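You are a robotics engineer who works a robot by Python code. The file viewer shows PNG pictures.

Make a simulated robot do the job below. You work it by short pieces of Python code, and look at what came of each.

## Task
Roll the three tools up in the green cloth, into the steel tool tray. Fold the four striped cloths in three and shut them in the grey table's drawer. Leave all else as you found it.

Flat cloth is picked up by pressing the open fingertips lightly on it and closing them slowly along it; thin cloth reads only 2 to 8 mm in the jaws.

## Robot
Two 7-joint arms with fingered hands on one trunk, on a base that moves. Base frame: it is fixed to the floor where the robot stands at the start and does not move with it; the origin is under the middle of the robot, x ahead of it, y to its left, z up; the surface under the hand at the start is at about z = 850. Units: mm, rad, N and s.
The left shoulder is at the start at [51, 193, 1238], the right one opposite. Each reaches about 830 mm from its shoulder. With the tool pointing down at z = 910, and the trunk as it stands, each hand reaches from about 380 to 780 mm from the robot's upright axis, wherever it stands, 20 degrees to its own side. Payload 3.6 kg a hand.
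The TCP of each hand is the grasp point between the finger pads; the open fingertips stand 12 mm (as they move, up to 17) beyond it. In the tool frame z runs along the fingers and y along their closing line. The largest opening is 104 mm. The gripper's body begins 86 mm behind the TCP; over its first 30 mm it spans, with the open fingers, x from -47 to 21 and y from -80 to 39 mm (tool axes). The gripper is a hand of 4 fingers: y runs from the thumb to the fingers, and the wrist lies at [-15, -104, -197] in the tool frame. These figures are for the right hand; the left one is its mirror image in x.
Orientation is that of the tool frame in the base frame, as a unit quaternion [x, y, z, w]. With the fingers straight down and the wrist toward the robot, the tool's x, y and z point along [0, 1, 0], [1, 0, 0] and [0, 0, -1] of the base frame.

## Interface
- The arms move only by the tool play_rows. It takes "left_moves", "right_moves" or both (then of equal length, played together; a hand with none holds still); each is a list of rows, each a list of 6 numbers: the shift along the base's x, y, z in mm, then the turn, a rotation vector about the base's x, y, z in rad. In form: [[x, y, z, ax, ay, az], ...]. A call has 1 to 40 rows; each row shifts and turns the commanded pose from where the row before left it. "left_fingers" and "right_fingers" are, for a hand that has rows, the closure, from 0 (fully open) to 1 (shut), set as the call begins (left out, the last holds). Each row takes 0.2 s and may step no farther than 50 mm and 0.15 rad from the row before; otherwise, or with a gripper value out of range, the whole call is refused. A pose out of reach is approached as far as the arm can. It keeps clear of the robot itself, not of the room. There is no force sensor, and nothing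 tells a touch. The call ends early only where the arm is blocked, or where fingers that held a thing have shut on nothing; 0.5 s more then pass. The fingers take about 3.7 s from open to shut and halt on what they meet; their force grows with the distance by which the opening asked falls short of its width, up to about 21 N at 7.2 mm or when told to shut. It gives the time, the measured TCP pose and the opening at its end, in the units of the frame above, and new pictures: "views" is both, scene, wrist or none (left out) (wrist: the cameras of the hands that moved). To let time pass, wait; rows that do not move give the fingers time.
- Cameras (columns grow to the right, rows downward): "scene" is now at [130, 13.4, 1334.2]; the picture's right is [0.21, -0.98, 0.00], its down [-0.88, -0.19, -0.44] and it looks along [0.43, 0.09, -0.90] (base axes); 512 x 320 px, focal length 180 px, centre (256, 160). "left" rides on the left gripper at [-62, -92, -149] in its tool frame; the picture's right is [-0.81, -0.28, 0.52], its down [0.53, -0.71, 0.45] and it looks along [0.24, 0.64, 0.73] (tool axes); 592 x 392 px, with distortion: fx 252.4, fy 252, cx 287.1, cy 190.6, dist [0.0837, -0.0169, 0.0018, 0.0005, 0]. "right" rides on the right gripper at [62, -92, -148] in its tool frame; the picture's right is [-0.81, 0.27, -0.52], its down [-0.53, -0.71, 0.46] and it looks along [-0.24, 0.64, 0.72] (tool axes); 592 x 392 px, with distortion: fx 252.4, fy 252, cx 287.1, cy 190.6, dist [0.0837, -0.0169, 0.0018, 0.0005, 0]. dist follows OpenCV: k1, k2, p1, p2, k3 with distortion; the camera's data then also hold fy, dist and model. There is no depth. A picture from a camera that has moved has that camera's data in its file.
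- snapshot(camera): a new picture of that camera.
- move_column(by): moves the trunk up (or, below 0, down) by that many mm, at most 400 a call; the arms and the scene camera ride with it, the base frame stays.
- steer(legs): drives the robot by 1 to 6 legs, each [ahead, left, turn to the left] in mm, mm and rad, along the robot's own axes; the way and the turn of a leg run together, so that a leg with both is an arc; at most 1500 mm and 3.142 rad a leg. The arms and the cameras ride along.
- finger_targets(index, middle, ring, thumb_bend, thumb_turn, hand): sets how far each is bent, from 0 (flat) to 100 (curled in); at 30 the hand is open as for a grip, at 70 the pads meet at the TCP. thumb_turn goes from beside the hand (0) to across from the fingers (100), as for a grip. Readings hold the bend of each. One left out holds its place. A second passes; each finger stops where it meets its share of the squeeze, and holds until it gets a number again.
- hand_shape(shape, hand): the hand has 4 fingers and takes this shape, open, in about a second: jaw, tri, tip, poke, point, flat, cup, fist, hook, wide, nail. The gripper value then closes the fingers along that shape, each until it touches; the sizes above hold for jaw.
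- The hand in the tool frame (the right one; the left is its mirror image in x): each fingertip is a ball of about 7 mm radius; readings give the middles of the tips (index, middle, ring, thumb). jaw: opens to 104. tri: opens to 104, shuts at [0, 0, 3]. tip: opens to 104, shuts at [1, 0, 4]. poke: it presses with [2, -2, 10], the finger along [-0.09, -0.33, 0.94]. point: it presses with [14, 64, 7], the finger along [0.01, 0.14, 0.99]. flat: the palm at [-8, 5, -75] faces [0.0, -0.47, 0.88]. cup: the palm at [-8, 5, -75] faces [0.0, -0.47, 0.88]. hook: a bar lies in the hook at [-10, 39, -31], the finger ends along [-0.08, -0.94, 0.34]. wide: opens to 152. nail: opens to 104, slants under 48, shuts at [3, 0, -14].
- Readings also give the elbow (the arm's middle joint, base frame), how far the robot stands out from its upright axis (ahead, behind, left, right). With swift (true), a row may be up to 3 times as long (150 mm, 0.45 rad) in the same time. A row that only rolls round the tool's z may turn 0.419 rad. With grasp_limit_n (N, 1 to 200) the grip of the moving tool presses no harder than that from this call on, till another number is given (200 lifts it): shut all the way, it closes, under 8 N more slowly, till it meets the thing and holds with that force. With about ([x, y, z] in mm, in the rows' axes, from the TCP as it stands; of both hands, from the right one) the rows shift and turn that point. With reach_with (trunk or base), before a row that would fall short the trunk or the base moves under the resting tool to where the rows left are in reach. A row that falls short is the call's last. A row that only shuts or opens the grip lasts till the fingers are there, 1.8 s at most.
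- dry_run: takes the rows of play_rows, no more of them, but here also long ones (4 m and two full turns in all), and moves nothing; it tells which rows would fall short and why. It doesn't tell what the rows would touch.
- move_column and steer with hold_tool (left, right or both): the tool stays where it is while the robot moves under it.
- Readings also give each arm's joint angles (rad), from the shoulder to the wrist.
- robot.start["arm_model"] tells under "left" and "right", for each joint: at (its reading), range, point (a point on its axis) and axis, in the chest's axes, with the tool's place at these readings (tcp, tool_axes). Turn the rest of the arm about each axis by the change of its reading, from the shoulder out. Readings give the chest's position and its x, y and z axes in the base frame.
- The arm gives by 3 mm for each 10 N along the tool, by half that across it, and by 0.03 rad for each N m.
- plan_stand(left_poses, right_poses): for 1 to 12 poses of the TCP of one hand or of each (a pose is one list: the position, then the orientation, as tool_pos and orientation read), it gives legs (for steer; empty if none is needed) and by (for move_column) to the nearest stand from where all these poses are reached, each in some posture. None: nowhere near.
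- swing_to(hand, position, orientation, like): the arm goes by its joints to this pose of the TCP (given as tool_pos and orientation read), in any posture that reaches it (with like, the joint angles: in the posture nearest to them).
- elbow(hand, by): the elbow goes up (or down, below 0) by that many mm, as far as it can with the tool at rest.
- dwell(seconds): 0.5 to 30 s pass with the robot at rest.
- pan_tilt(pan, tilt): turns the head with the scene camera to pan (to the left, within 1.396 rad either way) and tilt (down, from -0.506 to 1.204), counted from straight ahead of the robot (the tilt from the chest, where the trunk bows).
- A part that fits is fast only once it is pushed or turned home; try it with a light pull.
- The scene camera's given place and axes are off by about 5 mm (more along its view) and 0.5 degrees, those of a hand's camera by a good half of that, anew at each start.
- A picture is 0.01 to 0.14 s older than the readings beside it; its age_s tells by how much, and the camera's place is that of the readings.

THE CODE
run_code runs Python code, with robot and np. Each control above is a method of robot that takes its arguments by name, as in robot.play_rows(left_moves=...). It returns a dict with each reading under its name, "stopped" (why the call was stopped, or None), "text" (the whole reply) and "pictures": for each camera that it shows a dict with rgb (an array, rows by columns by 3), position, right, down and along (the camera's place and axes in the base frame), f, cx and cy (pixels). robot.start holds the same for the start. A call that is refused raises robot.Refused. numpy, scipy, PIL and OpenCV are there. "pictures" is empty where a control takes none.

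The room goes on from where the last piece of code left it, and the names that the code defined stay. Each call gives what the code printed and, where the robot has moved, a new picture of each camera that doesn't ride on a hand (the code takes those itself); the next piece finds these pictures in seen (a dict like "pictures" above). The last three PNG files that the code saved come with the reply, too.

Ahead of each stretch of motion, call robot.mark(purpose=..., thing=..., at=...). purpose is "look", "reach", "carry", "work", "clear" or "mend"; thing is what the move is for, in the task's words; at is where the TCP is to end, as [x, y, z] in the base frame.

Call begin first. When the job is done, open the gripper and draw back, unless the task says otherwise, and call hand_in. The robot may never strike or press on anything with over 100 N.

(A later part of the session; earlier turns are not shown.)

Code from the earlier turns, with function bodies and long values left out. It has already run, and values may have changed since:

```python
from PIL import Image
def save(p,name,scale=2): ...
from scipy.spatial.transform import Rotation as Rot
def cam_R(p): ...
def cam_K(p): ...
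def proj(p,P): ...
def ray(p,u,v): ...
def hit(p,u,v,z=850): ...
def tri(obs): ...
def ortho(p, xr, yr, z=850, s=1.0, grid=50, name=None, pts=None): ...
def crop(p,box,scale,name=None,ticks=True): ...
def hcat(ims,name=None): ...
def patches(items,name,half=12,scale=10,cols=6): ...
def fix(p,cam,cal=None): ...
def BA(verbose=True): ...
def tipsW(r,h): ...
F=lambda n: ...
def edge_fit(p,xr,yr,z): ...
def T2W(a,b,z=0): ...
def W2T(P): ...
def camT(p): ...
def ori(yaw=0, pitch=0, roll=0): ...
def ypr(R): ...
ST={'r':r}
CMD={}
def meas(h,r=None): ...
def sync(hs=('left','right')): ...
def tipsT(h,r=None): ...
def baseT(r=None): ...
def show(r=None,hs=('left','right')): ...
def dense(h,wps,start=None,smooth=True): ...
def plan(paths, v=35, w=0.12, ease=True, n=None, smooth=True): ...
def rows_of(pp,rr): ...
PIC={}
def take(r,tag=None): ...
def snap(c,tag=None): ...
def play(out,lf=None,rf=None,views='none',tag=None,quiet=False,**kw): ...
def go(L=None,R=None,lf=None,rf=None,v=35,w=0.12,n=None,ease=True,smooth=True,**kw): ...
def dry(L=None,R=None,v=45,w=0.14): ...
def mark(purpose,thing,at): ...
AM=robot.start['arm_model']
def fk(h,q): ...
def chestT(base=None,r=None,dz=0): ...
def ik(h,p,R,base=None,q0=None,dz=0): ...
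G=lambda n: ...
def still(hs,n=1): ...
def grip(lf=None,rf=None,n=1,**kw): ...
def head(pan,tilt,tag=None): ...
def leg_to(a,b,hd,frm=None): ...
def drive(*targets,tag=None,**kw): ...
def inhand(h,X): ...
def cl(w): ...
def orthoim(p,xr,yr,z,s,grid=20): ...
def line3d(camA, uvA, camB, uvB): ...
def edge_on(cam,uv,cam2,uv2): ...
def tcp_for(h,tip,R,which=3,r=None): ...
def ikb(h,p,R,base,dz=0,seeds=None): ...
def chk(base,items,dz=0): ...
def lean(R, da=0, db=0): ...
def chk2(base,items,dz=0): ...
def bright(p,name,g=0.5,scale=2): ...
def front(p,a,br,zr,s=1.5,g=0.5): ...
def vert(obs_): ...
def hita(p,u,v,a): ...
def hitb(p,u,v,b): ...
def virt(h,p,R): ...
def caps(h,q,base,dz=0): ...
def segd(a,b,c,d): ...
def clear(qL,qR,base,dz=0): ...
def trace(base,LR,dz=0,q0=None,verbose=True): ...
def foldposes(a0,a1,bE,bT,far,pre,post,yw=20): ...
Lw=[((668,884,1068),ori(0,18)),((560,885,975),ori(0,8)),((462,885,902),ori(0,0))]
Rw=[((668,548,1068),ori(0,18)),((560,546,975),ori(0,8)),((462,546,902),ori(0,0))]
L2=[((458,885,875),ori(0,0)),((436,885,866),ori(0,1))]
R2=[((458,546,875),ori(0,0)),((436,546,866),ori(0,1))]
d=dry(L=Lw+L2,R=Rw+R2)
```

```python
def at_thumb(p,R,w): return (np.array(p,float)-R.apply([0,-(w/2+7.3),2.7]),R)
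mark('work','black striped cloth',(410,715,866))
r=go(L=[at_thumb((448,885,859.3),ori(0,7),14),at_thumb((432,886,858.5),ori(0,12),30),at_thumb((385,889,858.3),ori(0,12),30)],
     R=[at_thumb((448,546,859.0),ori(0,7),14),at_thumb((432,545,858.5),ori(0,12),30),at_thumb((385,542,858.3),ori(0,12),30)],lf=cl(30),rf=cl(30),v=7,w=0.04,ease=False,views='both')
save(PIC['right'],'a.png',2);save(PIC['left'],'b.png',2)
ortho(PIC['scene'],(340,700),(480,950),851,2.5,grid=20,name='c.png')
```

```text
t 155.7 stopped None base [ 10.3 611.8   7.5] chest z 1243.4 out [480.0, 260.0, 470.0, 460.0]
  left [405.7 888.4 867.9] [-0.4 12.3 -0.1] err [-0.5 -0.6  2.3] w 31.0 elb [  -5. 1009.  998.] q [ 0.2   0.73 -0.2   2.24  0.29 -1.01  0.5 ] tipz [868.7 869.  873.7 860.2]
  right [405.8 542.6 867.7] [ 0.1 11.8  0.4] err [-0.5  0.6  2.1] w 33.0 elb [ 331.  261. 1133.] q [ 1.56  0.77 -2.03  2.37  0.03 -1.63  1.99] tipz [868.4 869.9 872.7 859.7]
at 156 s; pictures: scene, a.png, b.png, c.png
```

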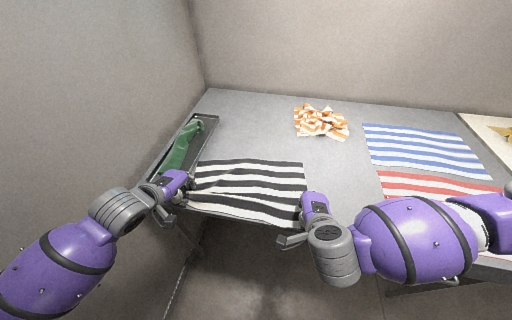

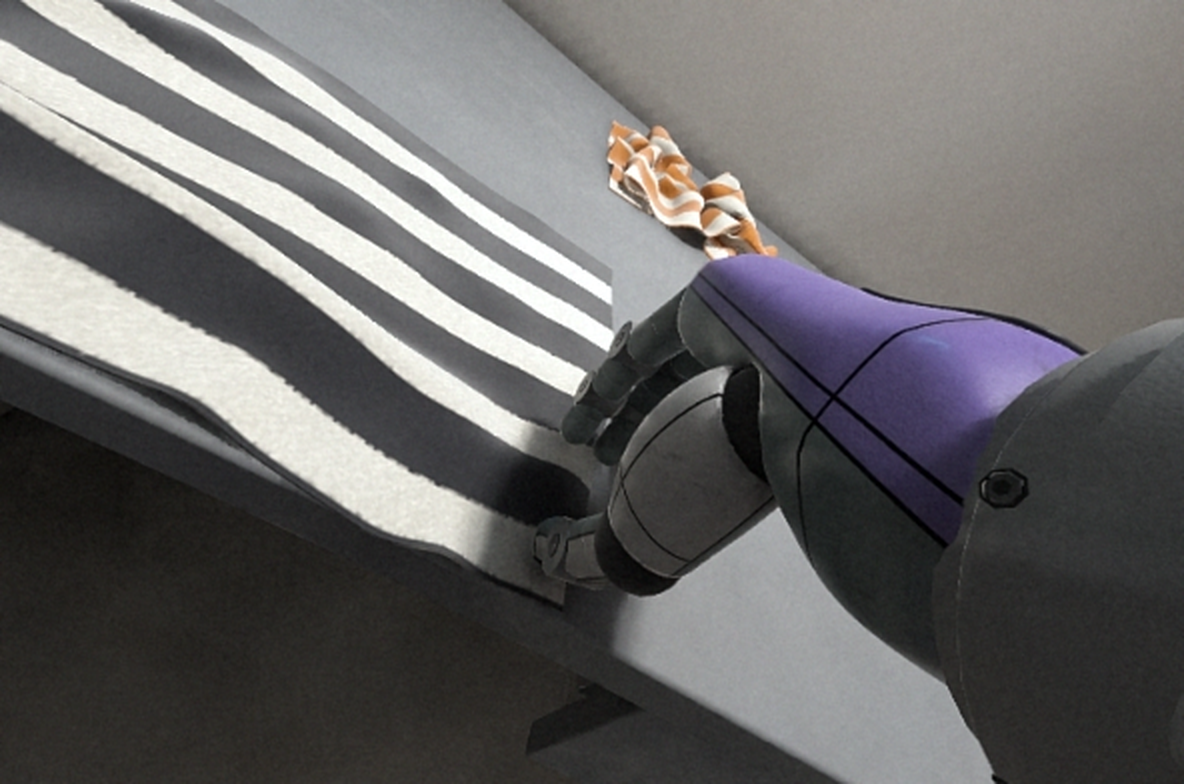

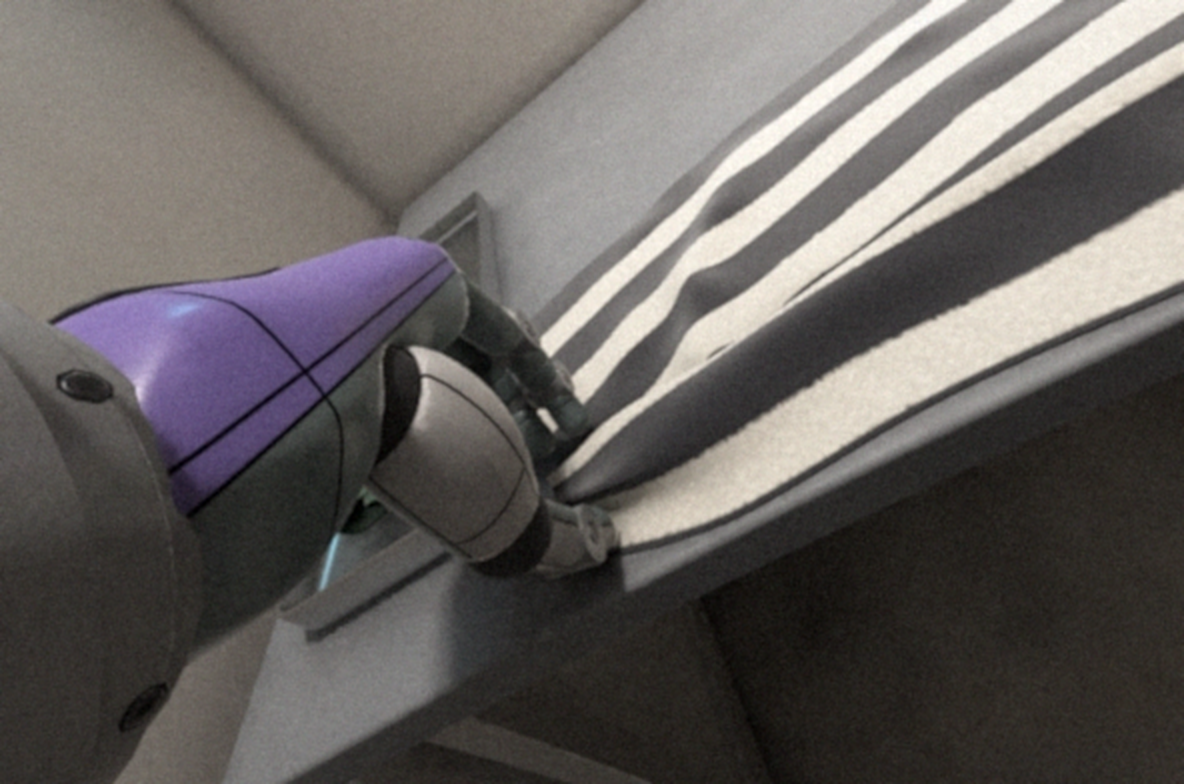

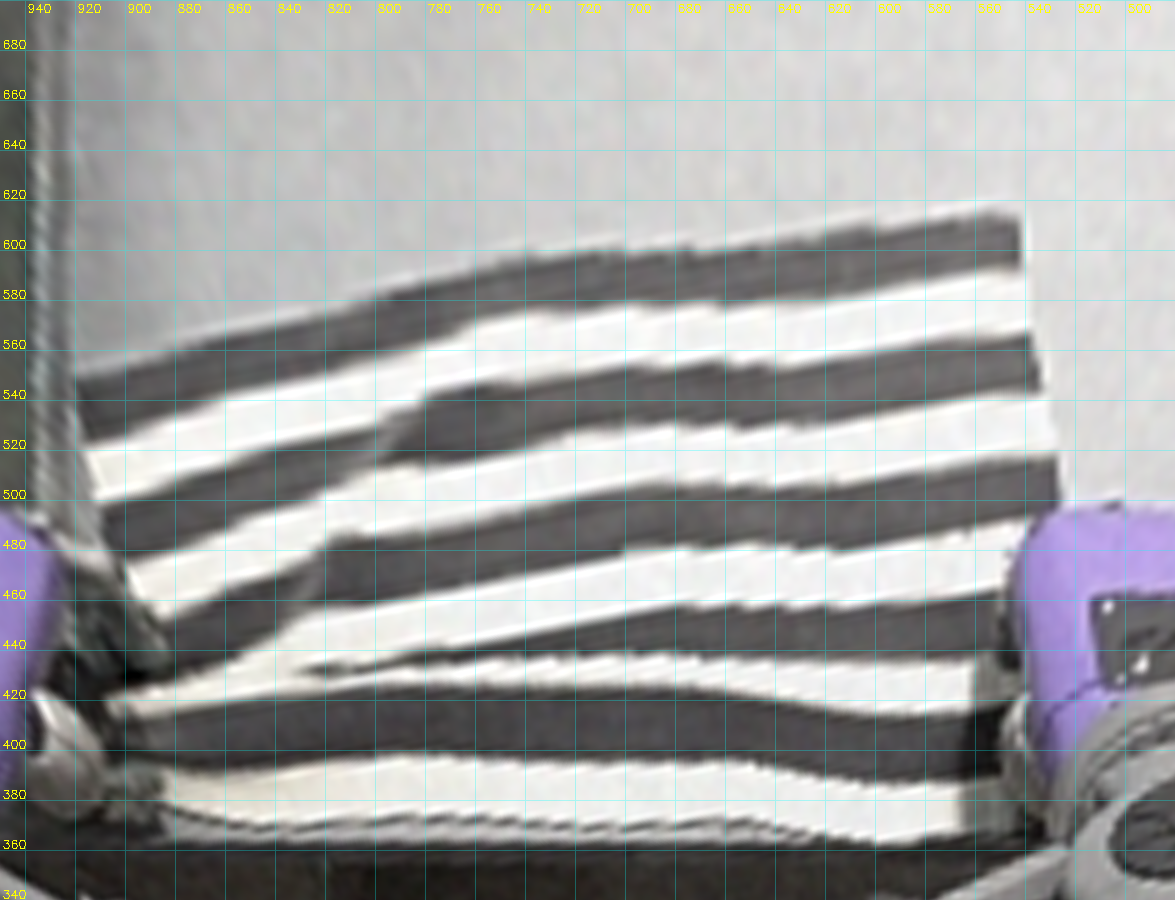

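```python
O=ori(35,22)
Rw=[((412,548,895),ori(5,12)),((500,760,915),ori(28,20)),((536,890,885),O),((537,893,864.5),O)]
Rw2=[((610,882,864.5),O)]
d=dry(R=Rw+Rw2)
qL=np.array(ST['r']['left_joint angles'])
for p,R in Rw[1:]+Rw2:
    q,e,_=ikb('right',p,R,tuple(baseT()));print(round(e),clear(qL,q,tuple(baseT())))
```

```text
every row is in reach
right fingertips at the last pose, as now bent (base frame): [[734.0, 813.0, 870.0], [742.0, 798.0, 871.0], [749.0, 782.0, 873.0], [699.0, 788.0, 853.0]]
0 ('hands 61 cam/cam', 'body 164 Rbulb', 'table 55 Lpalm', 'maxb 1061')
0 ('hands -8 palm/cam', 'body 181 Rfore', 'table 55 Lpalm', 'maxb 1061')
0 ('hands -19 palm/cam', 'body 176 Rfore', 'table 50 Rpalm', 'maxb 1061')
0 ('hands 20 palm/cam', 'body 167 Rfore', 'table 50 Rpalm', 'maxb 1061')
at 156 s; pictures: scene
```

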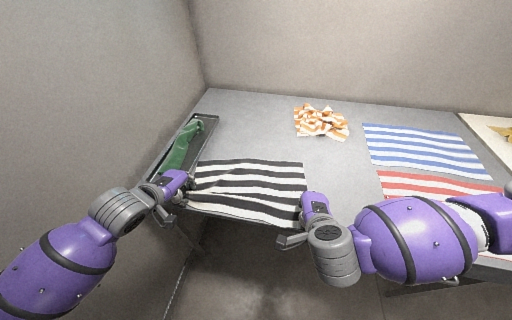

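```python
O=ori(68,20)
Rw=[((415,550,895),ori(10,12)),((505,740,915),ori(58,18)),((536,888,888),O),((537,893,864.5),O)]
Rw2=[((610,882,864.5),O)]
d=dry(R=Rw+Rw2)
cs=[]
for p,R in Rw[1:]+Rw2:
    q,e,_=ikb('right',p,R,tuple(baseT()));cs.append(clear(qL,q,tuple(baseT())));print(round(e),cs[-1])
if 'every row is in reach' in d['text'] and all(float(c[0].split()[1])>12 for c in cs):
    mark('mend','black striped cloth',(610,882,864.5))
    r=go(R=Rw,rf=0.97,v=35,w=0.13,views='both');snap('left');print(tipsT('right'))
    save(PIC['right'],'a.png',2);save(PIC['left'],'b.png',2)
```

```text
every row is in reach
right fingertips at the last pose, as now bent (base frame): [[723.0, 820.0, 869.0], [738.0, 812.0, 870.0], [752.0, 802.0, 872.0], [707.0, 779.0, 854.0]]
0 ('hands 137 palm/fing', 'body 192 Lbulb', 'table 55 Lpalm', 'maxb 1061')
0 ('hands 71 palm/palm', 'body 190 Rfore', 'table 55 Lpalm', 'maxb 1061')
0 ('hands 60 palm/cam', 'body 184 Rfore', 'table 50 Rpalm', 'maxb 1061')
0 ('hands 103 palm/cam', 'body 145 Rfore', 'table 50 Rpalm', 'maxb 1061')
t 159.2 stopped None base [ 10.3 611.8   7.5] chest z 1244.9 out [610.0, 260.0, 470.0, 260.0]
  right [536.  893.2 865.5] [68.  20.1  0. ] err [-1.   0.2  1. ] w 4.6 elb [ 380.  512. 1165.] q [ 1.76 -0.06 -2.13  1.02  0.4  -0.04  1.33] tipz [865.  865.7 869.  860.7]
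[[533.835 904.261 865.018]
 [549.555 896.985 865.652]
 [566.217 890.438 869.005]
 [533.902 885.168 860.672]]
at 159 s; pictures: scene, a.png, b.png
```

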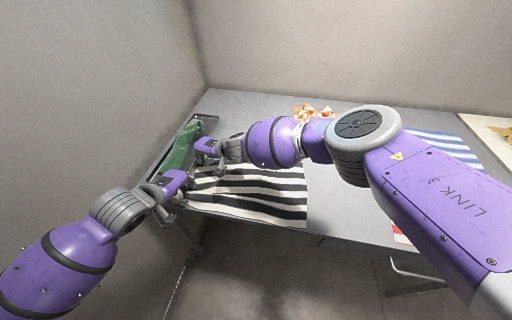

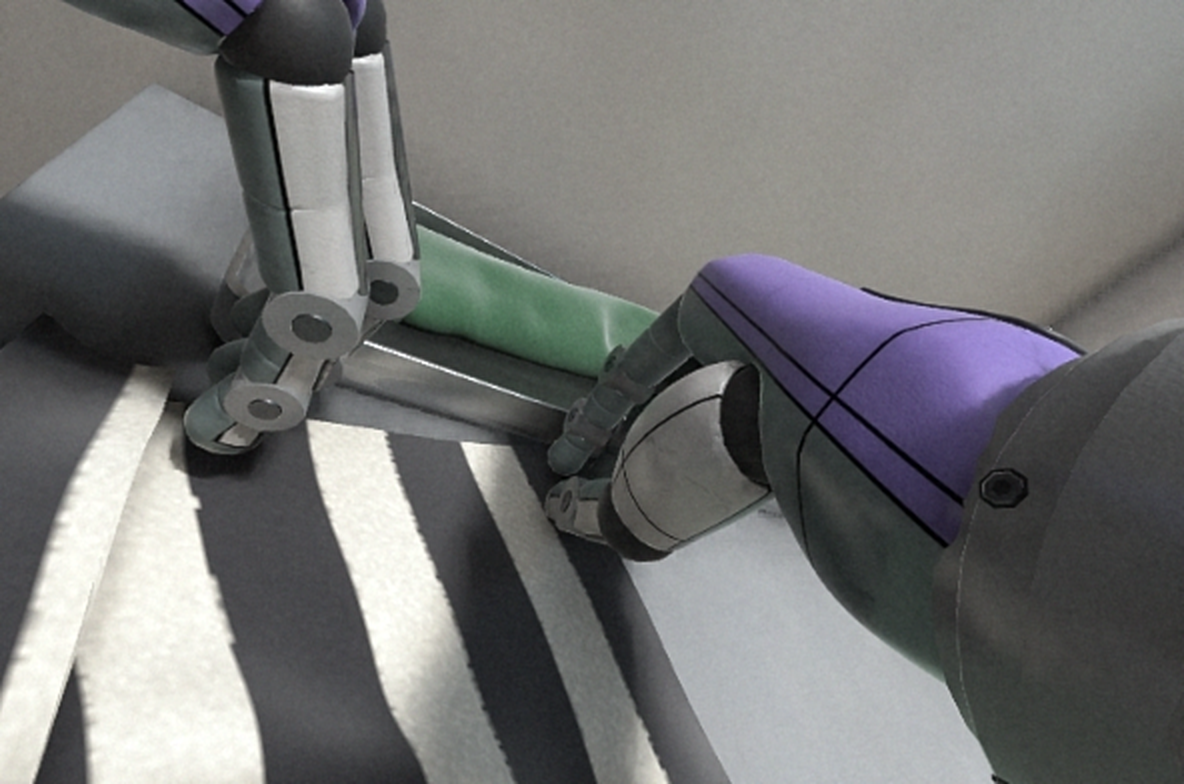

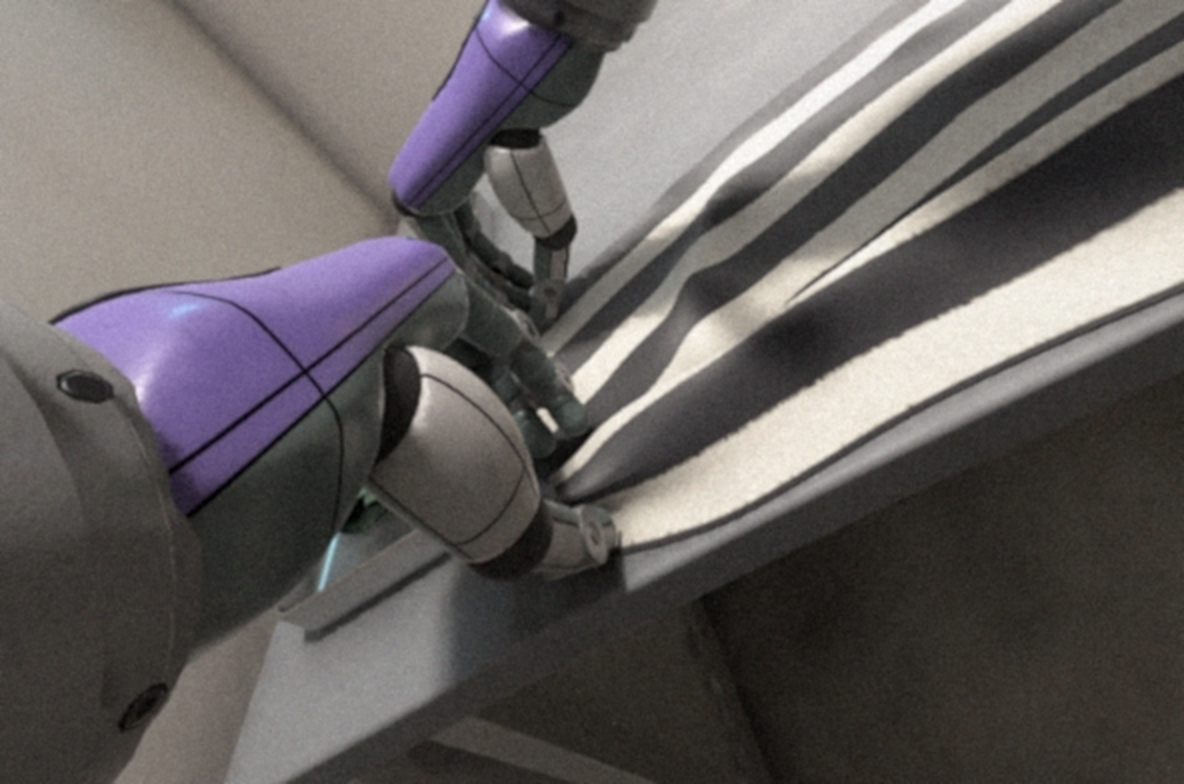

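```python
r=go(R=[((545,892,863.5),O),((612,884,863.5),O)],v=10,views='both');snap('left')
save(PIC['right'],'a.png',2);save(PIC['left'],'b.png',2)
ortho(PIC['scene'],(340,700),(480,950),851,2.5,grid=20,name='c.png')
```

```text
t 161.8 stopped None base [ 10.3 611.8   7.5] chest z 1244.5 out [680.0, 260.0, 470.0, 260.0]
  right [609.6 883.9 867.1] [68.  20.1  0.1] err [-2.4 -0.1  3.6] w 2.0 elb [ 336.  581. 1123.] q [ 1.61 -0.32 -2.35  0.21  0.2   0.48  1.72] tipz [866.6 867.2 870.5 860.7]
at 162 s; pictures: scene, a.png, b.png, c.png
```

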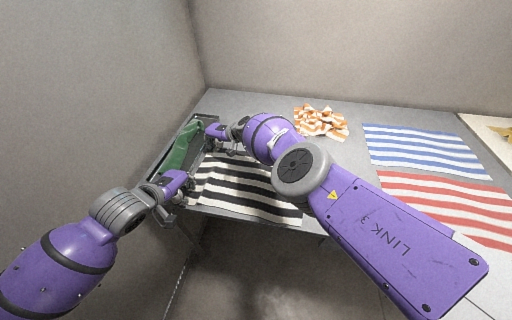

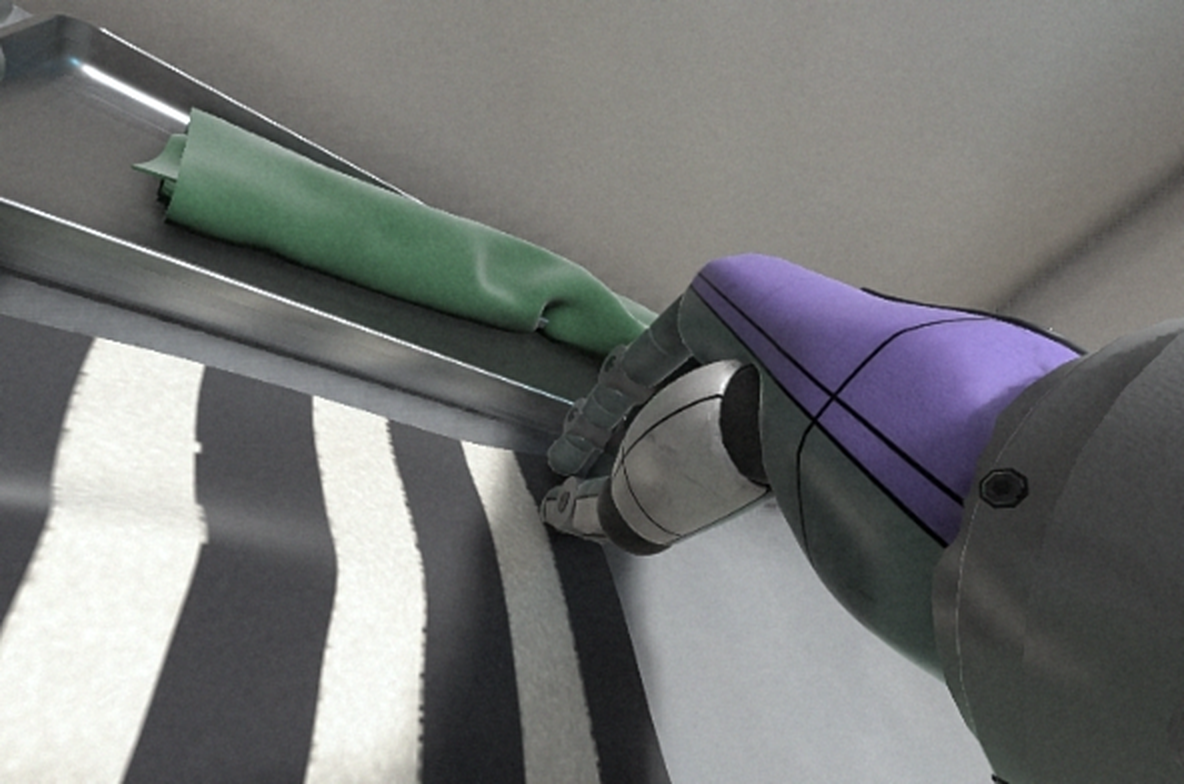

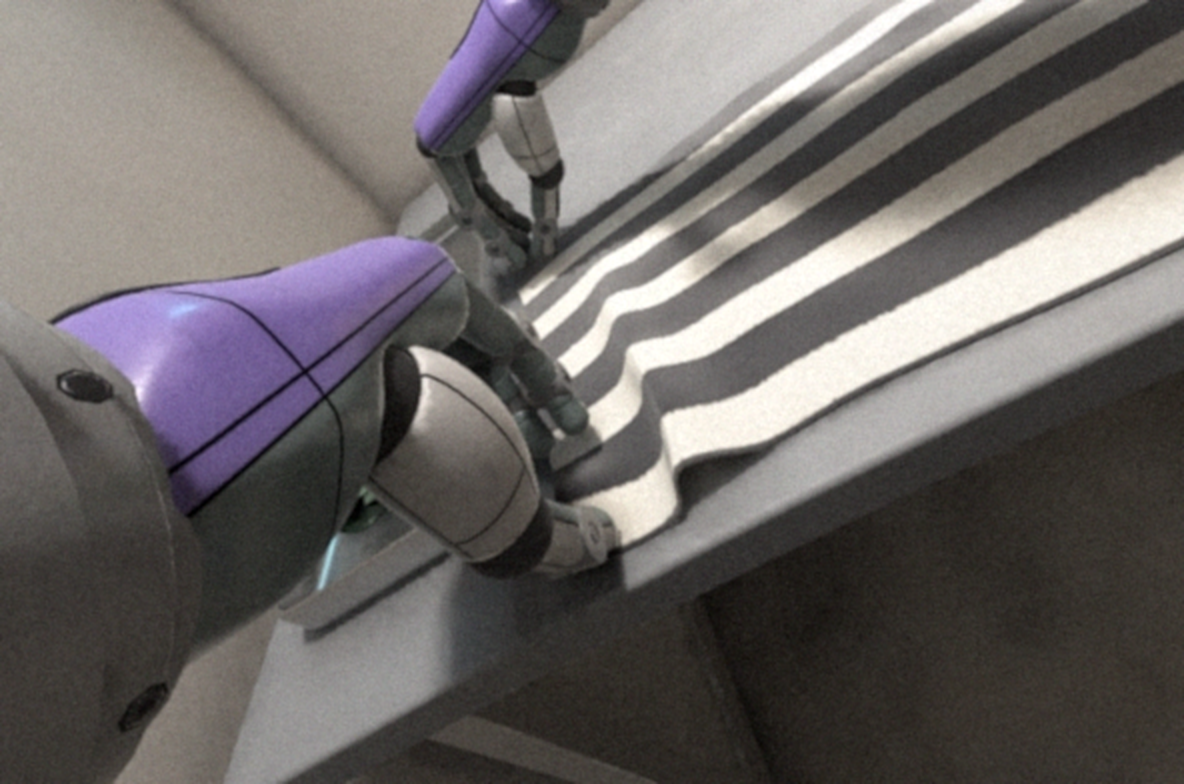

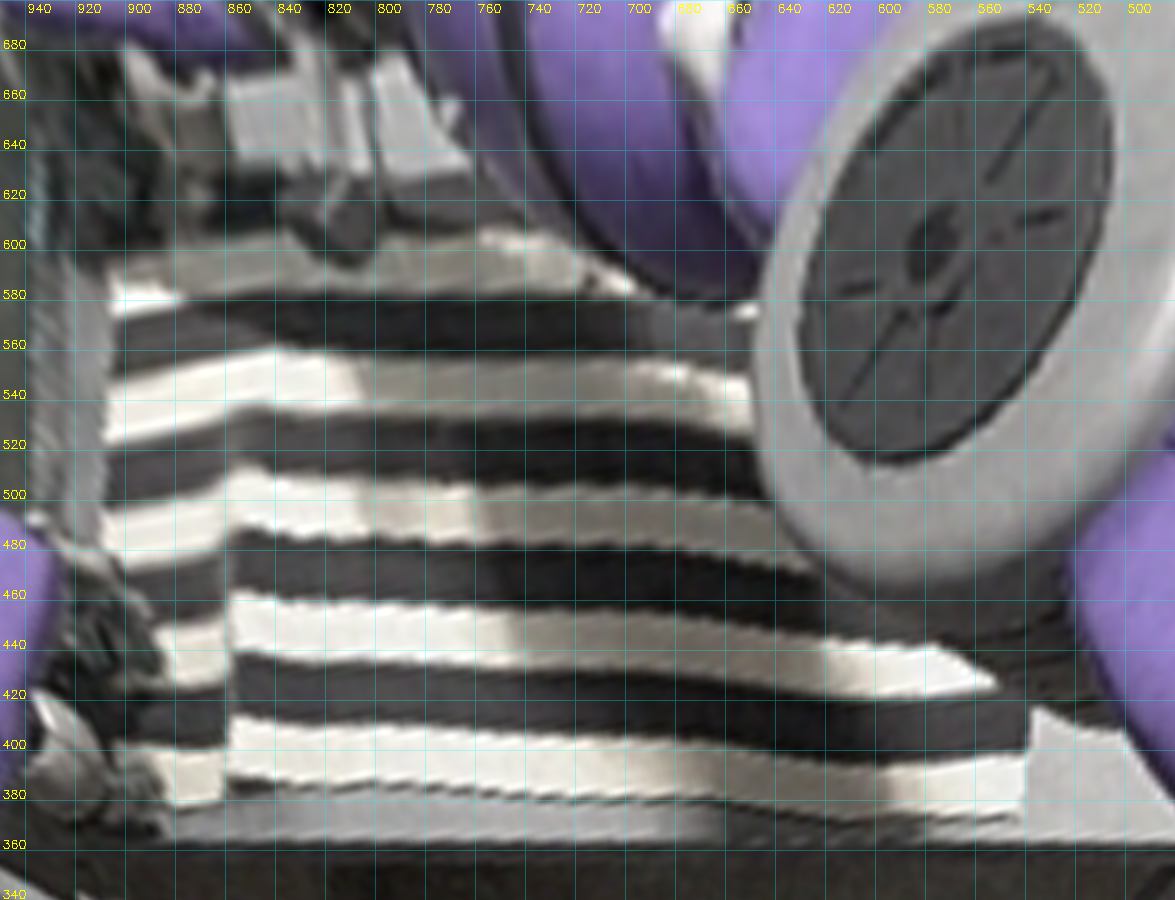

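```python
show()
for c in ['scene','left','right']:
    snap(c,'s_'+c)
```

```text
t 161.8 stopped None base [ 10.3 611.8   7.5] chest z 1244.5 out [680.0, 260.0, 470.0, 260.0]
  left [405.3 888.7 867.7] [-0.2 12.2 -0.2] err [-1.  -0.3  2.1] w 31.0 elb [  -5. 1009.  999.] q [ 0.2   0.73 -0.2   2.23  0.29 -1.01  0.5 ] tipz [868.5 868.8 871.1 860. ]
  right [609.6 883.9 867.1] [68.  20.1  0.1] err [-2.4 -0.1  3.6] w 2.0 elb [ 336.  581. 1123.] q [ 1.61 -0.32 -2.35  0.21  0.2   0.48  1.72] tipz [866.6 867.2 870.5 860.7]
at 162 s; pictures: none, as the robot has not moved
```

```python
save(PIC['scene'],'a_scene.png'); save(PIC['left'],'a_left.png'); save(PIC['right'],'a_right.png')
```

```text
at 162 s; pictures: a_scene.png, a_left.png, a_right.png
```

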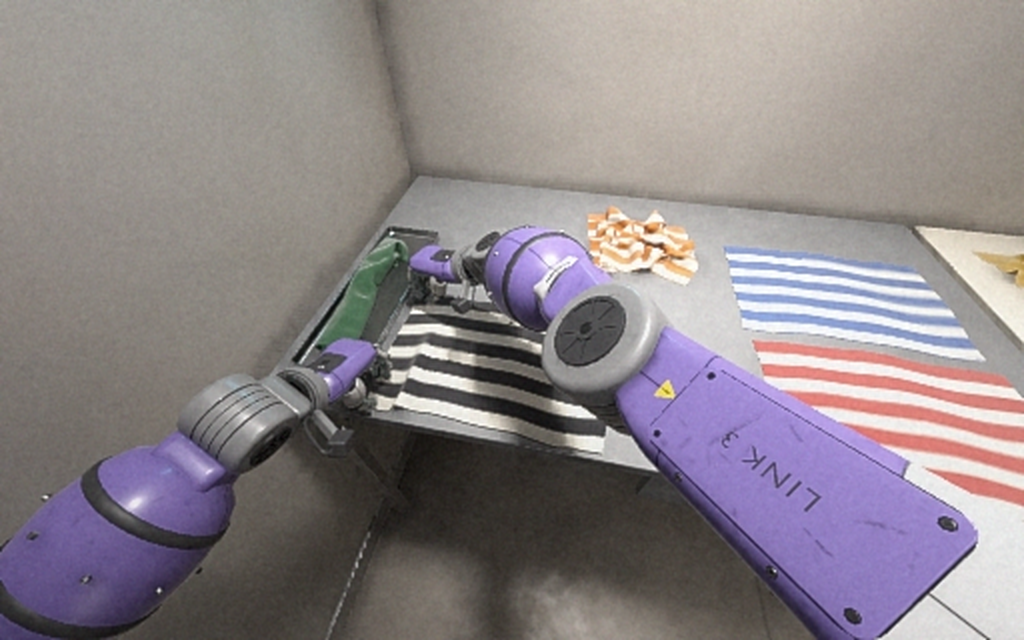

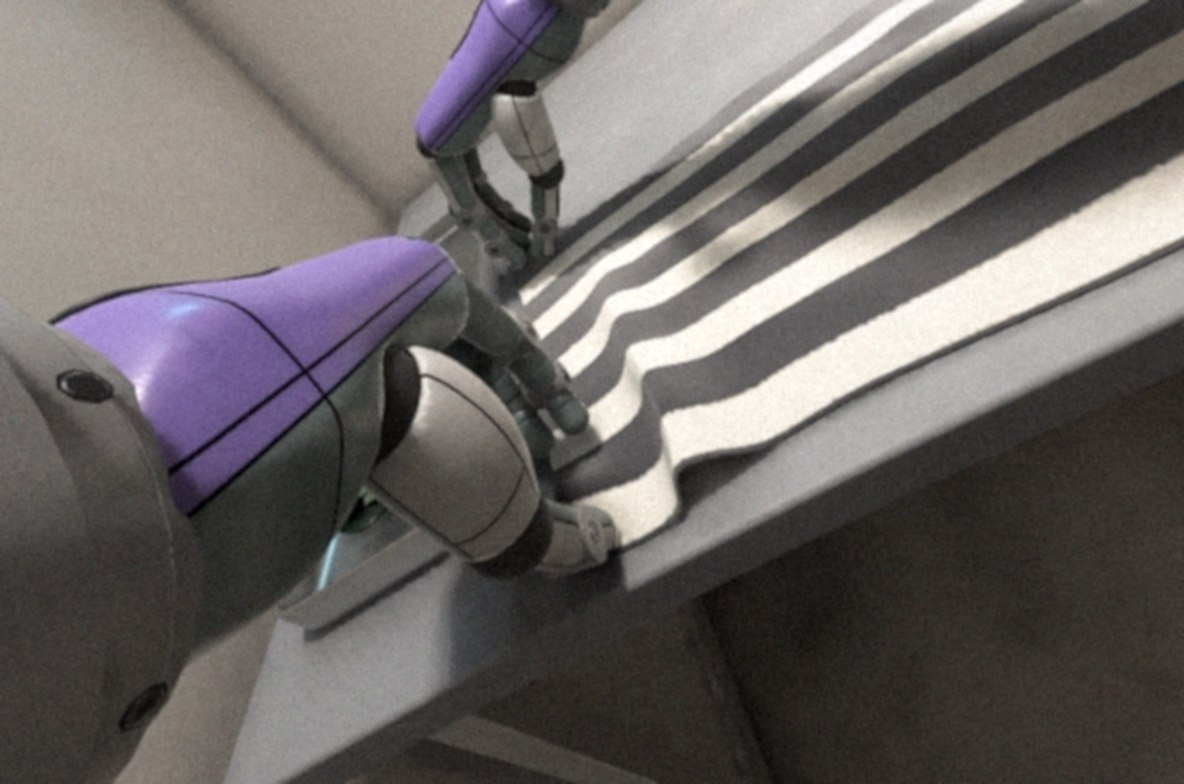

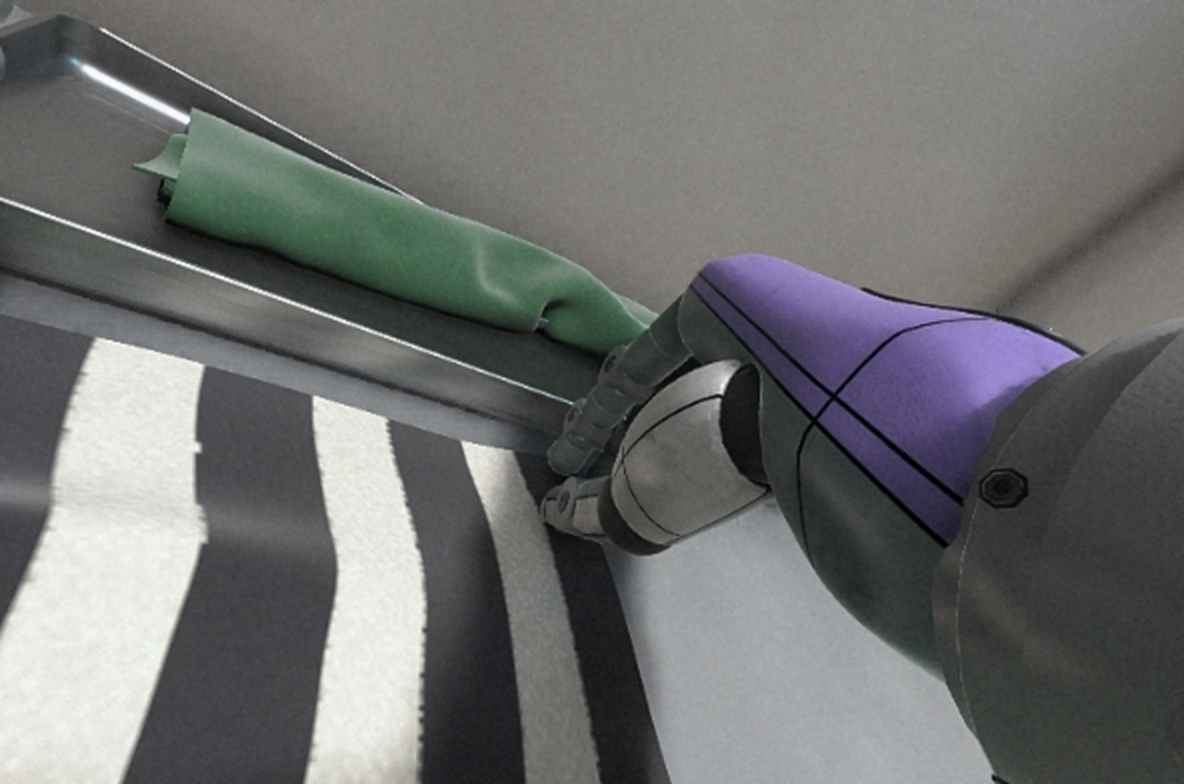

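```python
print(AM['left']['range'])
print({k:v for k,v in ST['r'].items() if k not in('pictures','text')})
ortho(PIC['scene'],(330,1100),(-180,1090),851,0.9,50,'o1.png')
```

```text
[[-1.15192, 2.96706], [-0.40143, 2.56563], [-2.56563, 2.56563], [0.03491, 2.51327], [-2.86234, 2.86234], [-2.00713, 2.00713], [-3.00197, 3.00197]]
{'stopped': None, 'time': 161.8, 'left_tool_pos': [515.4, 829.7, 867.7], 'left_orientation': [0.748, 0.655, 0.069, 0.081], 'left_width': 31.0, 'left_shape': 'jaw', 'left_bend': [58.0, 58.0, 58.0, 58.0, 100.0], 'left_fingertips': [[-6.4, 23.5, 4.3], [11.4, 21.9, 3.6], [27.4, 23.1, 1.4], [-0.2, -24.0, 2.7]], 'left_joint angles': [0.195, 0.726, -0.201, 2.232, 0.29, -1.009, 0.501], 'left_elbow': [124.0, 1001.0, 999.0], 'right_tool_pos': [717.4, 798.9, 867.1], 'right_orientation': [0.249, 0.953, 0.169, 0.043], 'right_width': 2.0, 'right_shape': 'jaw', 'right_bend': [69.0, 69.0, 69.0, 70.0, 100.0], 'right_fingertips': [[6.1, 8.7, 3.7], [-11.2, 8.1, 2.8], [-29.1, 9.4, -0.3], [0.8, -9.2, 3.5]], 'right_joint angles': [1.609, -0.323, -2.351, 0.209, 0.197, 0.485, 1.716], 'right_elbow': [407.0, 533.0, 1123.0], "right joints allow a turn about the tool's z of": [1.222, 0.0], 'trunk travel left (down, up)': [-464.0, 72.0], 'robot x, y, heading': [88.3, 605.5, 0.003], 'stands out': [680.0, 260.0, 470.0, 260.0], 'chest position': [119.9, 605.3, 1244.5], 'chest axes': [[0.9322, 0.006, -0.3619], [-0.0064, 1.0, 0.0001], [0.3619, 0.0022, 0.9322]], 'head pan, tilt': [0.052, 0.85]}
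at 162 s; pictures: o1.png
```

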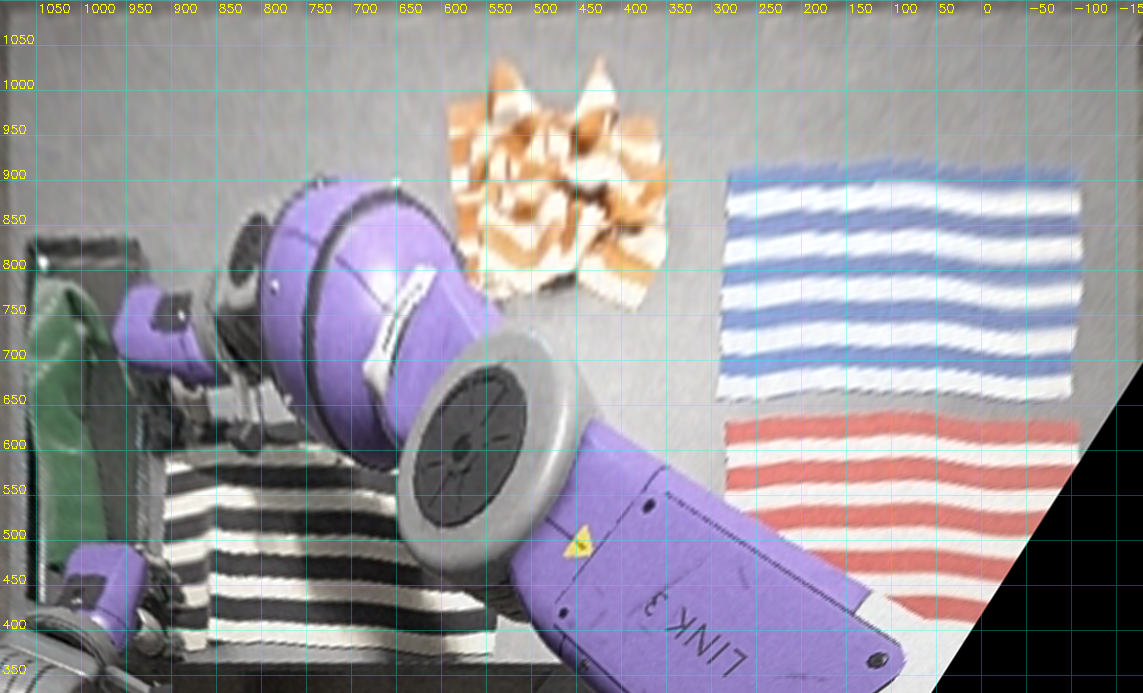

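```python
def foldposes(b0,aL,aR,sgn=-1,up=125,zt=985,end=0,l1=15,l2=25):
    # sgn: side of the flap (-1 = right). returns list of (L,R) poses
    RL,RR=ori(-90,1),ori(90,1)
    out=[]
    for b,z,l in [(b0,861,0),(b0-sgn*up*0.5,925,l1*0.5),(b0-sgn*up,zt,l1),(b0-sgn*(up-end)*0.5+sgn*0,925,(l1+l2)/2),(b0+sgn*end,868,l2)]:
        out.append(((np.array([aL,b,z]),lean(RL,0,sgn*l)),(np.array([aR,b,z]),lean(RR,0,sgn*l))))
    return out
for base in [(10,612,7.5),(60,612,15),(60,590,10)]:
    print(base)
    trace(base,foldposes(671,400,592))
p=PIC['scene']
a=orthoim(p,(350,660),(500,940),851,2.2,20)
Image.fromarray(a).save('o1.png')
```

```text
(10, 612, 7.5)
  l e0 q[ 0.9  0.4 -0.7  1.8  1.2 -1.5 -0.9] r e0 q[ 1.2  0.1 -0.5  0.9  1.  -1.4 -1.2] hands 102 palm/cam body 206 Rfore table 48 Lpalm maxb 984
  l e0 q[ 1.   0.5 -0.6  1.9  1.2 -1.7 -0.8] r e0 q[ 1.3  0.  -0.5  0.9  1.1 -1.4 -1.1] hands 102 palm/cam body 197 Rfore table 110 Lpalm maxb 1020
  l e0 q[ 1.1  0.6 -0.6  2.   1.3 -1.9 -0.7] r e0 q[ 1.4 -0.1 -0.4  0.8  1.1 -1.3 -1. ] hands 102 palm/cam body 184 Rfore table 155 Lupper maxb 1047
  l e0 q[ 1.1  0.5 -0.8  1.9  1.1 -1.8 -0.6] r e0 q[ 1.2  0.  -0.3  0.9  1.2 -1.3 -1.2] hands 102 palm/cam body 197 Rfore table 105 Lpalm maxb 1005
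  l e0 q[ 1.1  0.3 -1.   1.8  0.9 -1.7 -0.6] r e0 q[ 1.1  0.1 -0.2  0.8  1.3 -1.4 -1.5] hands 97 palm/bulb body 184 Lbulb table 44 Lpalm maxb 953
(60, 612, 15)
  l e0 q[ 0.9  0.4 -0.8  1.9  1.1 -1.5 -0.8] r e0 q[ 1.   0.4 -0.5  1.4  1.1 -1.4 -0.9] hands 102 palm/cam body 177 Lbulb table 48 Lpalm maxb 990
  l e0 q[ 1.   0.5 -0.7  2.   1.2 -1.7 -0.7] r e0 q[ 1.1  0.3 -0.5  1.4  1.1 -1.4 -0.8] hands 102 palm/cam body 189 Lbulb table 110 Lpalm maxb 1026
  l e0 q[ 1.1  0.5 -0.7  2.1  1.3 -1.9 -0.7] r e0 q[ 1.2  0.2 -0.5  1.4  1.1 -1.3 -0.7] hands 102 palm/cam body 196 Lcam table 139 Rupper maxb 1054
  l e0 q[ 1.1  0.4 -0.9  2.   1.1 -1.8 -0.6] r e0 q[ 1.   0.3 -0.4  1.4  1.3 -1.3 -1. ] hands 102 palm/cam body 167 Lcam table 101 Rupper maxb 1012
  l e0 q[ 1.1  0.2 -1.1  1.9  0.9 -1.7 -0.5] r e0 q[ 0.8  0.3 -0.2  1.3  1.4 -1.3 -1.3] hands 102 palm/cam body 150 Lbulb table 44 Lpalm maxb 960
(60, 590, 10)
  l e0 q[ 0.8  0.5 -0.7  2.   1.2 -1.5 -0.8] r e0 q[ 1.1  0.2 -0.6  1.3  1.  -1.4 -0.9] hands 102 palm/cam body 192 Lbulb table 48 Lpalm maxb 992
  l e0 q[ 0.9  0.6 -0.6  2.1  1.3 -1.7 -0.7] r e0 q[ 1.2  0.1 -0.6  1.3  1.1 -1.4 -0.8] hands 102 palm/cam body 203 Rfore table 110 Lpalm maxb 1027
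  l e0 q[ 1.   0.7 -0.6  2.1  1.4 -1.8 -0.7] r e0 q[ 1.2  0.  -0.5  1.2  1.1 -1.3 -0.8] hands 102 palm/cam body 191 Rfore table 155 Rupper maxb 1054
  l e0 q[ 1.   0.5 -0.8  2.1  1.1 -1.8 -0.6] r e0 q[ 1.1  0.1 -0.4  1.3  1.2 -1.3 -1. ] hands 102 palm/cam body 180 Lcam table 105 Lpalm maxb 1012
  l e0 q[ 1.   0.4 -1.   2.   0.9 -1.7 -0.5] r e0 q[ 0.9  0.2 -0.3  1.2  1.4 -1.3 -1.3] hands 102 palm/cam body 162 Lbulb table 44 Lpalm maxb 961
at 162 s; pictures: o1.png
```

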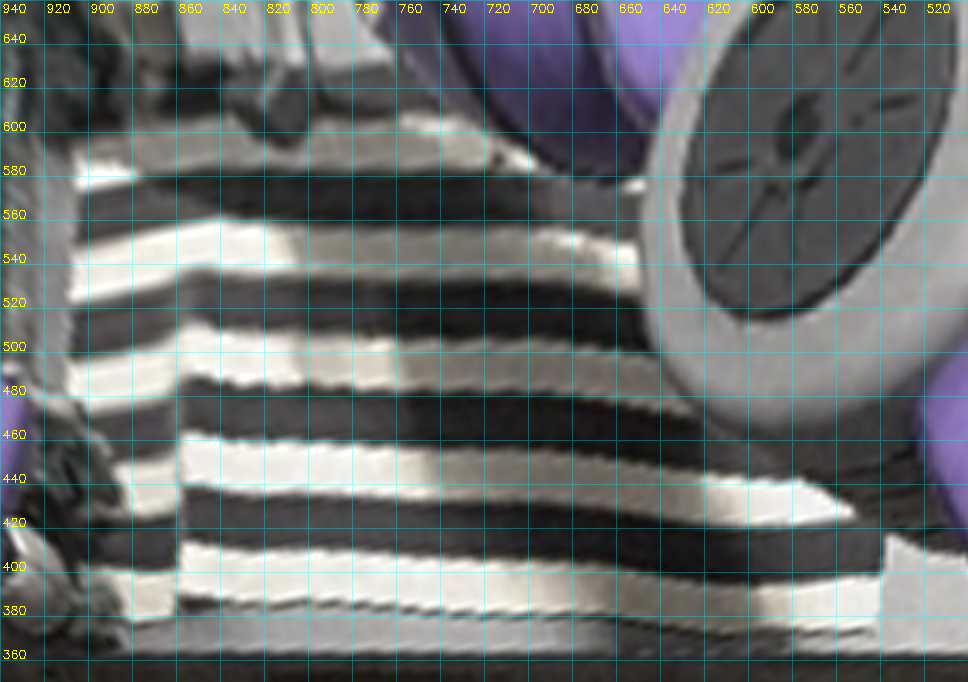

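```python
RL,RR=ori(-90,1),ori(90,1)
mark('reach','black striped cloth',(400,671,861))
pl,Rl=CMD['left'];pr,Rr=CMD['right']
L=[(pl+[0,-2,22],Rl),(np.array([402,780,915]),ori(-45,6)),(np.array([400,671,905]),RL)]
R_=[(pr+[-1,-3,22],Rr),(np.array([603,860,915]),ori(70,18)),(np.array([598,830,935]),ori(74,16))]
d=dry(L,R_)
if 'every row is in reach' in d['text']:
    go(L,R_,lf=cl(46),rf=cl(46),w=0.14,views='both')
    q0=np.array(ST['r']['right_joint angles'])
    q1,e,pts=ik('right',[592,671,905],RR,None,[1.1,0.3,-0.5,1.0,1.0,-1.4,-1.1]);print(q1.round(2),e)
    c,A=chestT()
    for t in np.linspace(0,1,9):
        q=q0+(q1-q0)*t;tp,Rm,pp=fk('right',q)
        print((A@tp+c).round(0),ypr(Rot.from_matrix(A@Rm)).round(0),clear(ST['r']['left_joint angles'],q,None))
```

```text
every row is in reach
left fingertips at the last pose, as now bent (base frame): [[473.0, 592.0, 902.0], [490.0, 591.0, 902.0], [505.0, 588.0, 905.0], [485.0, 638.0, 902.0]]
right fingertips at the last pose, as now bent (base frame): [[696.0, 759.0, 934.0], [712.0, 751.0, 934.0], [727.0, 744.0, 938.0], [695.0, 739.0, 929.0]]
STOPPED stopped in row 6 (left hand): the arm was blocked; the commanded pose is now the measured one
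t 163.3 stopped stopped in row 6 (left hand): the arm was blocked; the commanded pose is now the measured one base [ 10.3 611.8   7.5] chest z 1243.5 out [680.0, 260.0, 510.0, 260.0]
  left [403.9 849.  907.3] [-20.1   9.2   1. ] err [0. 0. 0.] w 45.9 elb [  35. 1048. 1033.] q [ 0.39  0.89 -0.3   2.28  0.65 -1.04  0.28] tipz [907.9 907.8 912.3 899.5]
  right [606.6 872.  904.8] [68.8 19.3  0.2] err [0. 0. 0.] w 44.6 elb [ 379.  529. 1183.] q [ 1.83 -0.12 -2.22  0.71  0.02  0.28  1.83] tipz [910.6 911.1 914.3 892.1]
Traceback (most recent call last):
  File "code73", line 9, in <module>
    go(L,R_,lf=cl(46),rf=cl(46),w=0.14,views='both')
    ~~^^^^^^^^^^^^^^^^^^^^^^^^^^^^^^^^^^^^^^^^^^^^^^
  File "code8", line 88, in go
    return play(plan(paths,v,w,ease,n,smooth),lf,rf,**kw)
  File "code8", line 78, in play
    print('STOPPED',r['stopped']);sync(list(out));take(r,tag);show(r);raise RuntimeError('stopped')
                                                                      ^^^^^^^^^^^^^^^^^^^^^^^^^^^^^
RuntimeError: stopped
at 163 s; pictures: scene
```

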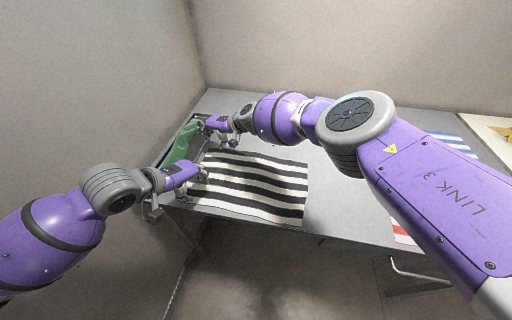

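```python
trace((65,545,10),foldposes(671,400,592))
mark('mend','black striped cloth',(450,790,907))
drive((65,545,10))
q0=np.array(ST['r']['right_joint angles'])
q1,e,pts=ik('right',[592,671,905],RR,None,[1.1,0.3,-0.5,1.0,1.0,-1.4,-1.1]);print(q1.round(2),e)
c,A=chestT()
for t in np.linspace(0,1,9):
    q=q0+(q1-q0)*t;tp,Rm,pp=fk('right',q)
    print((A@tp+c).round(0),ypr(Rot.from_matrix(A@Rm)).round(0),clear(ST['r']['left_joint angles'],q,None))
ortho(PIC['scene'],(350,660),(500,1080),851,1.8,20,'o1.png');
```

```text
l e0 q[ 0.7  0.6 -0.6  2.   1.2 -1.5 -0.9] r e0 q[ 1.1  0.1 -0.6  1.2  1.  -1.3 -0.9] hands 102 palm/cam body 198 Rfore table 48 Rpalm maxb 970
  l e0 q[ 0.9  0.7 -0.5  2.1  1.4 -1.7 -0.8] r e0 q[ 1.2  0.  -0.6  1.2  1.  -1.3 -0.8] hands 102 palm/cam body 190 Rfore table 110 Lpalm maxb 1005
  l e0 q[ 1.   0.8 -0.5  2.1  1.5 -1.9 -0.8] r e0 q[ 1.3 -0.1 -0.6  1.1  1.1 -1.3 -0.8] hands 102 palm/cam body 176 Rfore table 162 Lupper maxb 1031
  l e0 q[ 1.   0.6 -0.7  2.1  1.2 -1.8 -0.7] r e0 q[ 1.1  0.  -0.5  1.2  1.2 -1.2 -1. ] hands 102 palm/cam body 186 Rfore table 105 Lpalm maxb 994
  l e0 q[ 1.   0.5 -0.9  2.   0.9 -1.7 -0.6] r e0 q[ 0.9  0.1 -0.4  1.2  1.3 -1.2 -1.2] hands 102 palm/cam body 174 Lbulb table 44 Lpalm maxb 948
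t 164.9 stopped None base [ 62.7 546.6   9.7] chest z 1243.6 out [680.0, 260.0, 510.0, 260.0]
  left [448.2 801.2 907.2] [-17.6   9.2   0.9] err [0. 0. 0.] w 45.9 elb [  70.  984. 1033.] q [ 0.39  0.89 -0.3   2.28  0.65 -1.04  0.28] tipz [907.8 907.7 912.1 899.4]
  right [649.6 832.8 904.2] [71.3 19.3  0.1] err [0. 0. 0.] w 44.6 elb [ 437.  480. 1182.] q [ 1.83 -0.12 -2.22  0.71  0.02  0.28  1.83] tipz [910.  910.5 913.8 891.5]
[ 1.14  0.1  -0.55  1.28  0.96 -1.46 -0.81] 0.0009646800217210628
[649. 833. 905.] [71. 19.  0.] ('hands 76 palm/cam', 'body 178 Rfore', 'table 91 Rpalm', 'maxb 1035')
[653. 861. 916.] [68. 28. -4.] ('hands 45 palm/cam', 'body 179 Rfore', 'table 95 Lpalm', 'maxb 1035')
[663. 865. 922.] [63. 30. -7.] ('hands 28 palm/cam', 'body 182 Rfore', 'table 95 Lpalm', 'maxb 1035')
[670. 850. 919.] [ 58.  27. -10.] ('hands 23 palm/cam', 'body 185 Rfore', 'table 95 Lpalm', 'maxb 1035')
[668. 823. 910.] [ 56.  19. -11.] ('hands 29 palm/cam', 'body 189 Rfore', 'table 95 Lpalm', 'maxb 1035')
[655. 789. 900.] [ 58.  10. -10.] ('hands 47 palm/cam', 'body 192 Rfore', 'table 89 Rpalm', 'maxb 1035')
[635. 753. 895.] [65.  3. -8.] ('hands 82 palm/cam', 'body 195 Rfore', 'table 84 Rpalm', 'maxb 1035')
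[613. 714. 897.] [76. -1. -3.] ('hands 121 palm/palm', 'body 197 Rfore', 'table 85 Rpalm', 'maxb 1035')
[592. 671. 905.] [90.  1.  0.] ('hands 129 palm/palm', 'body 199 Rfore', 'table 92 Rpalm', 'maxb 1035')
at 165 s; pictures: scene, o1.png
```

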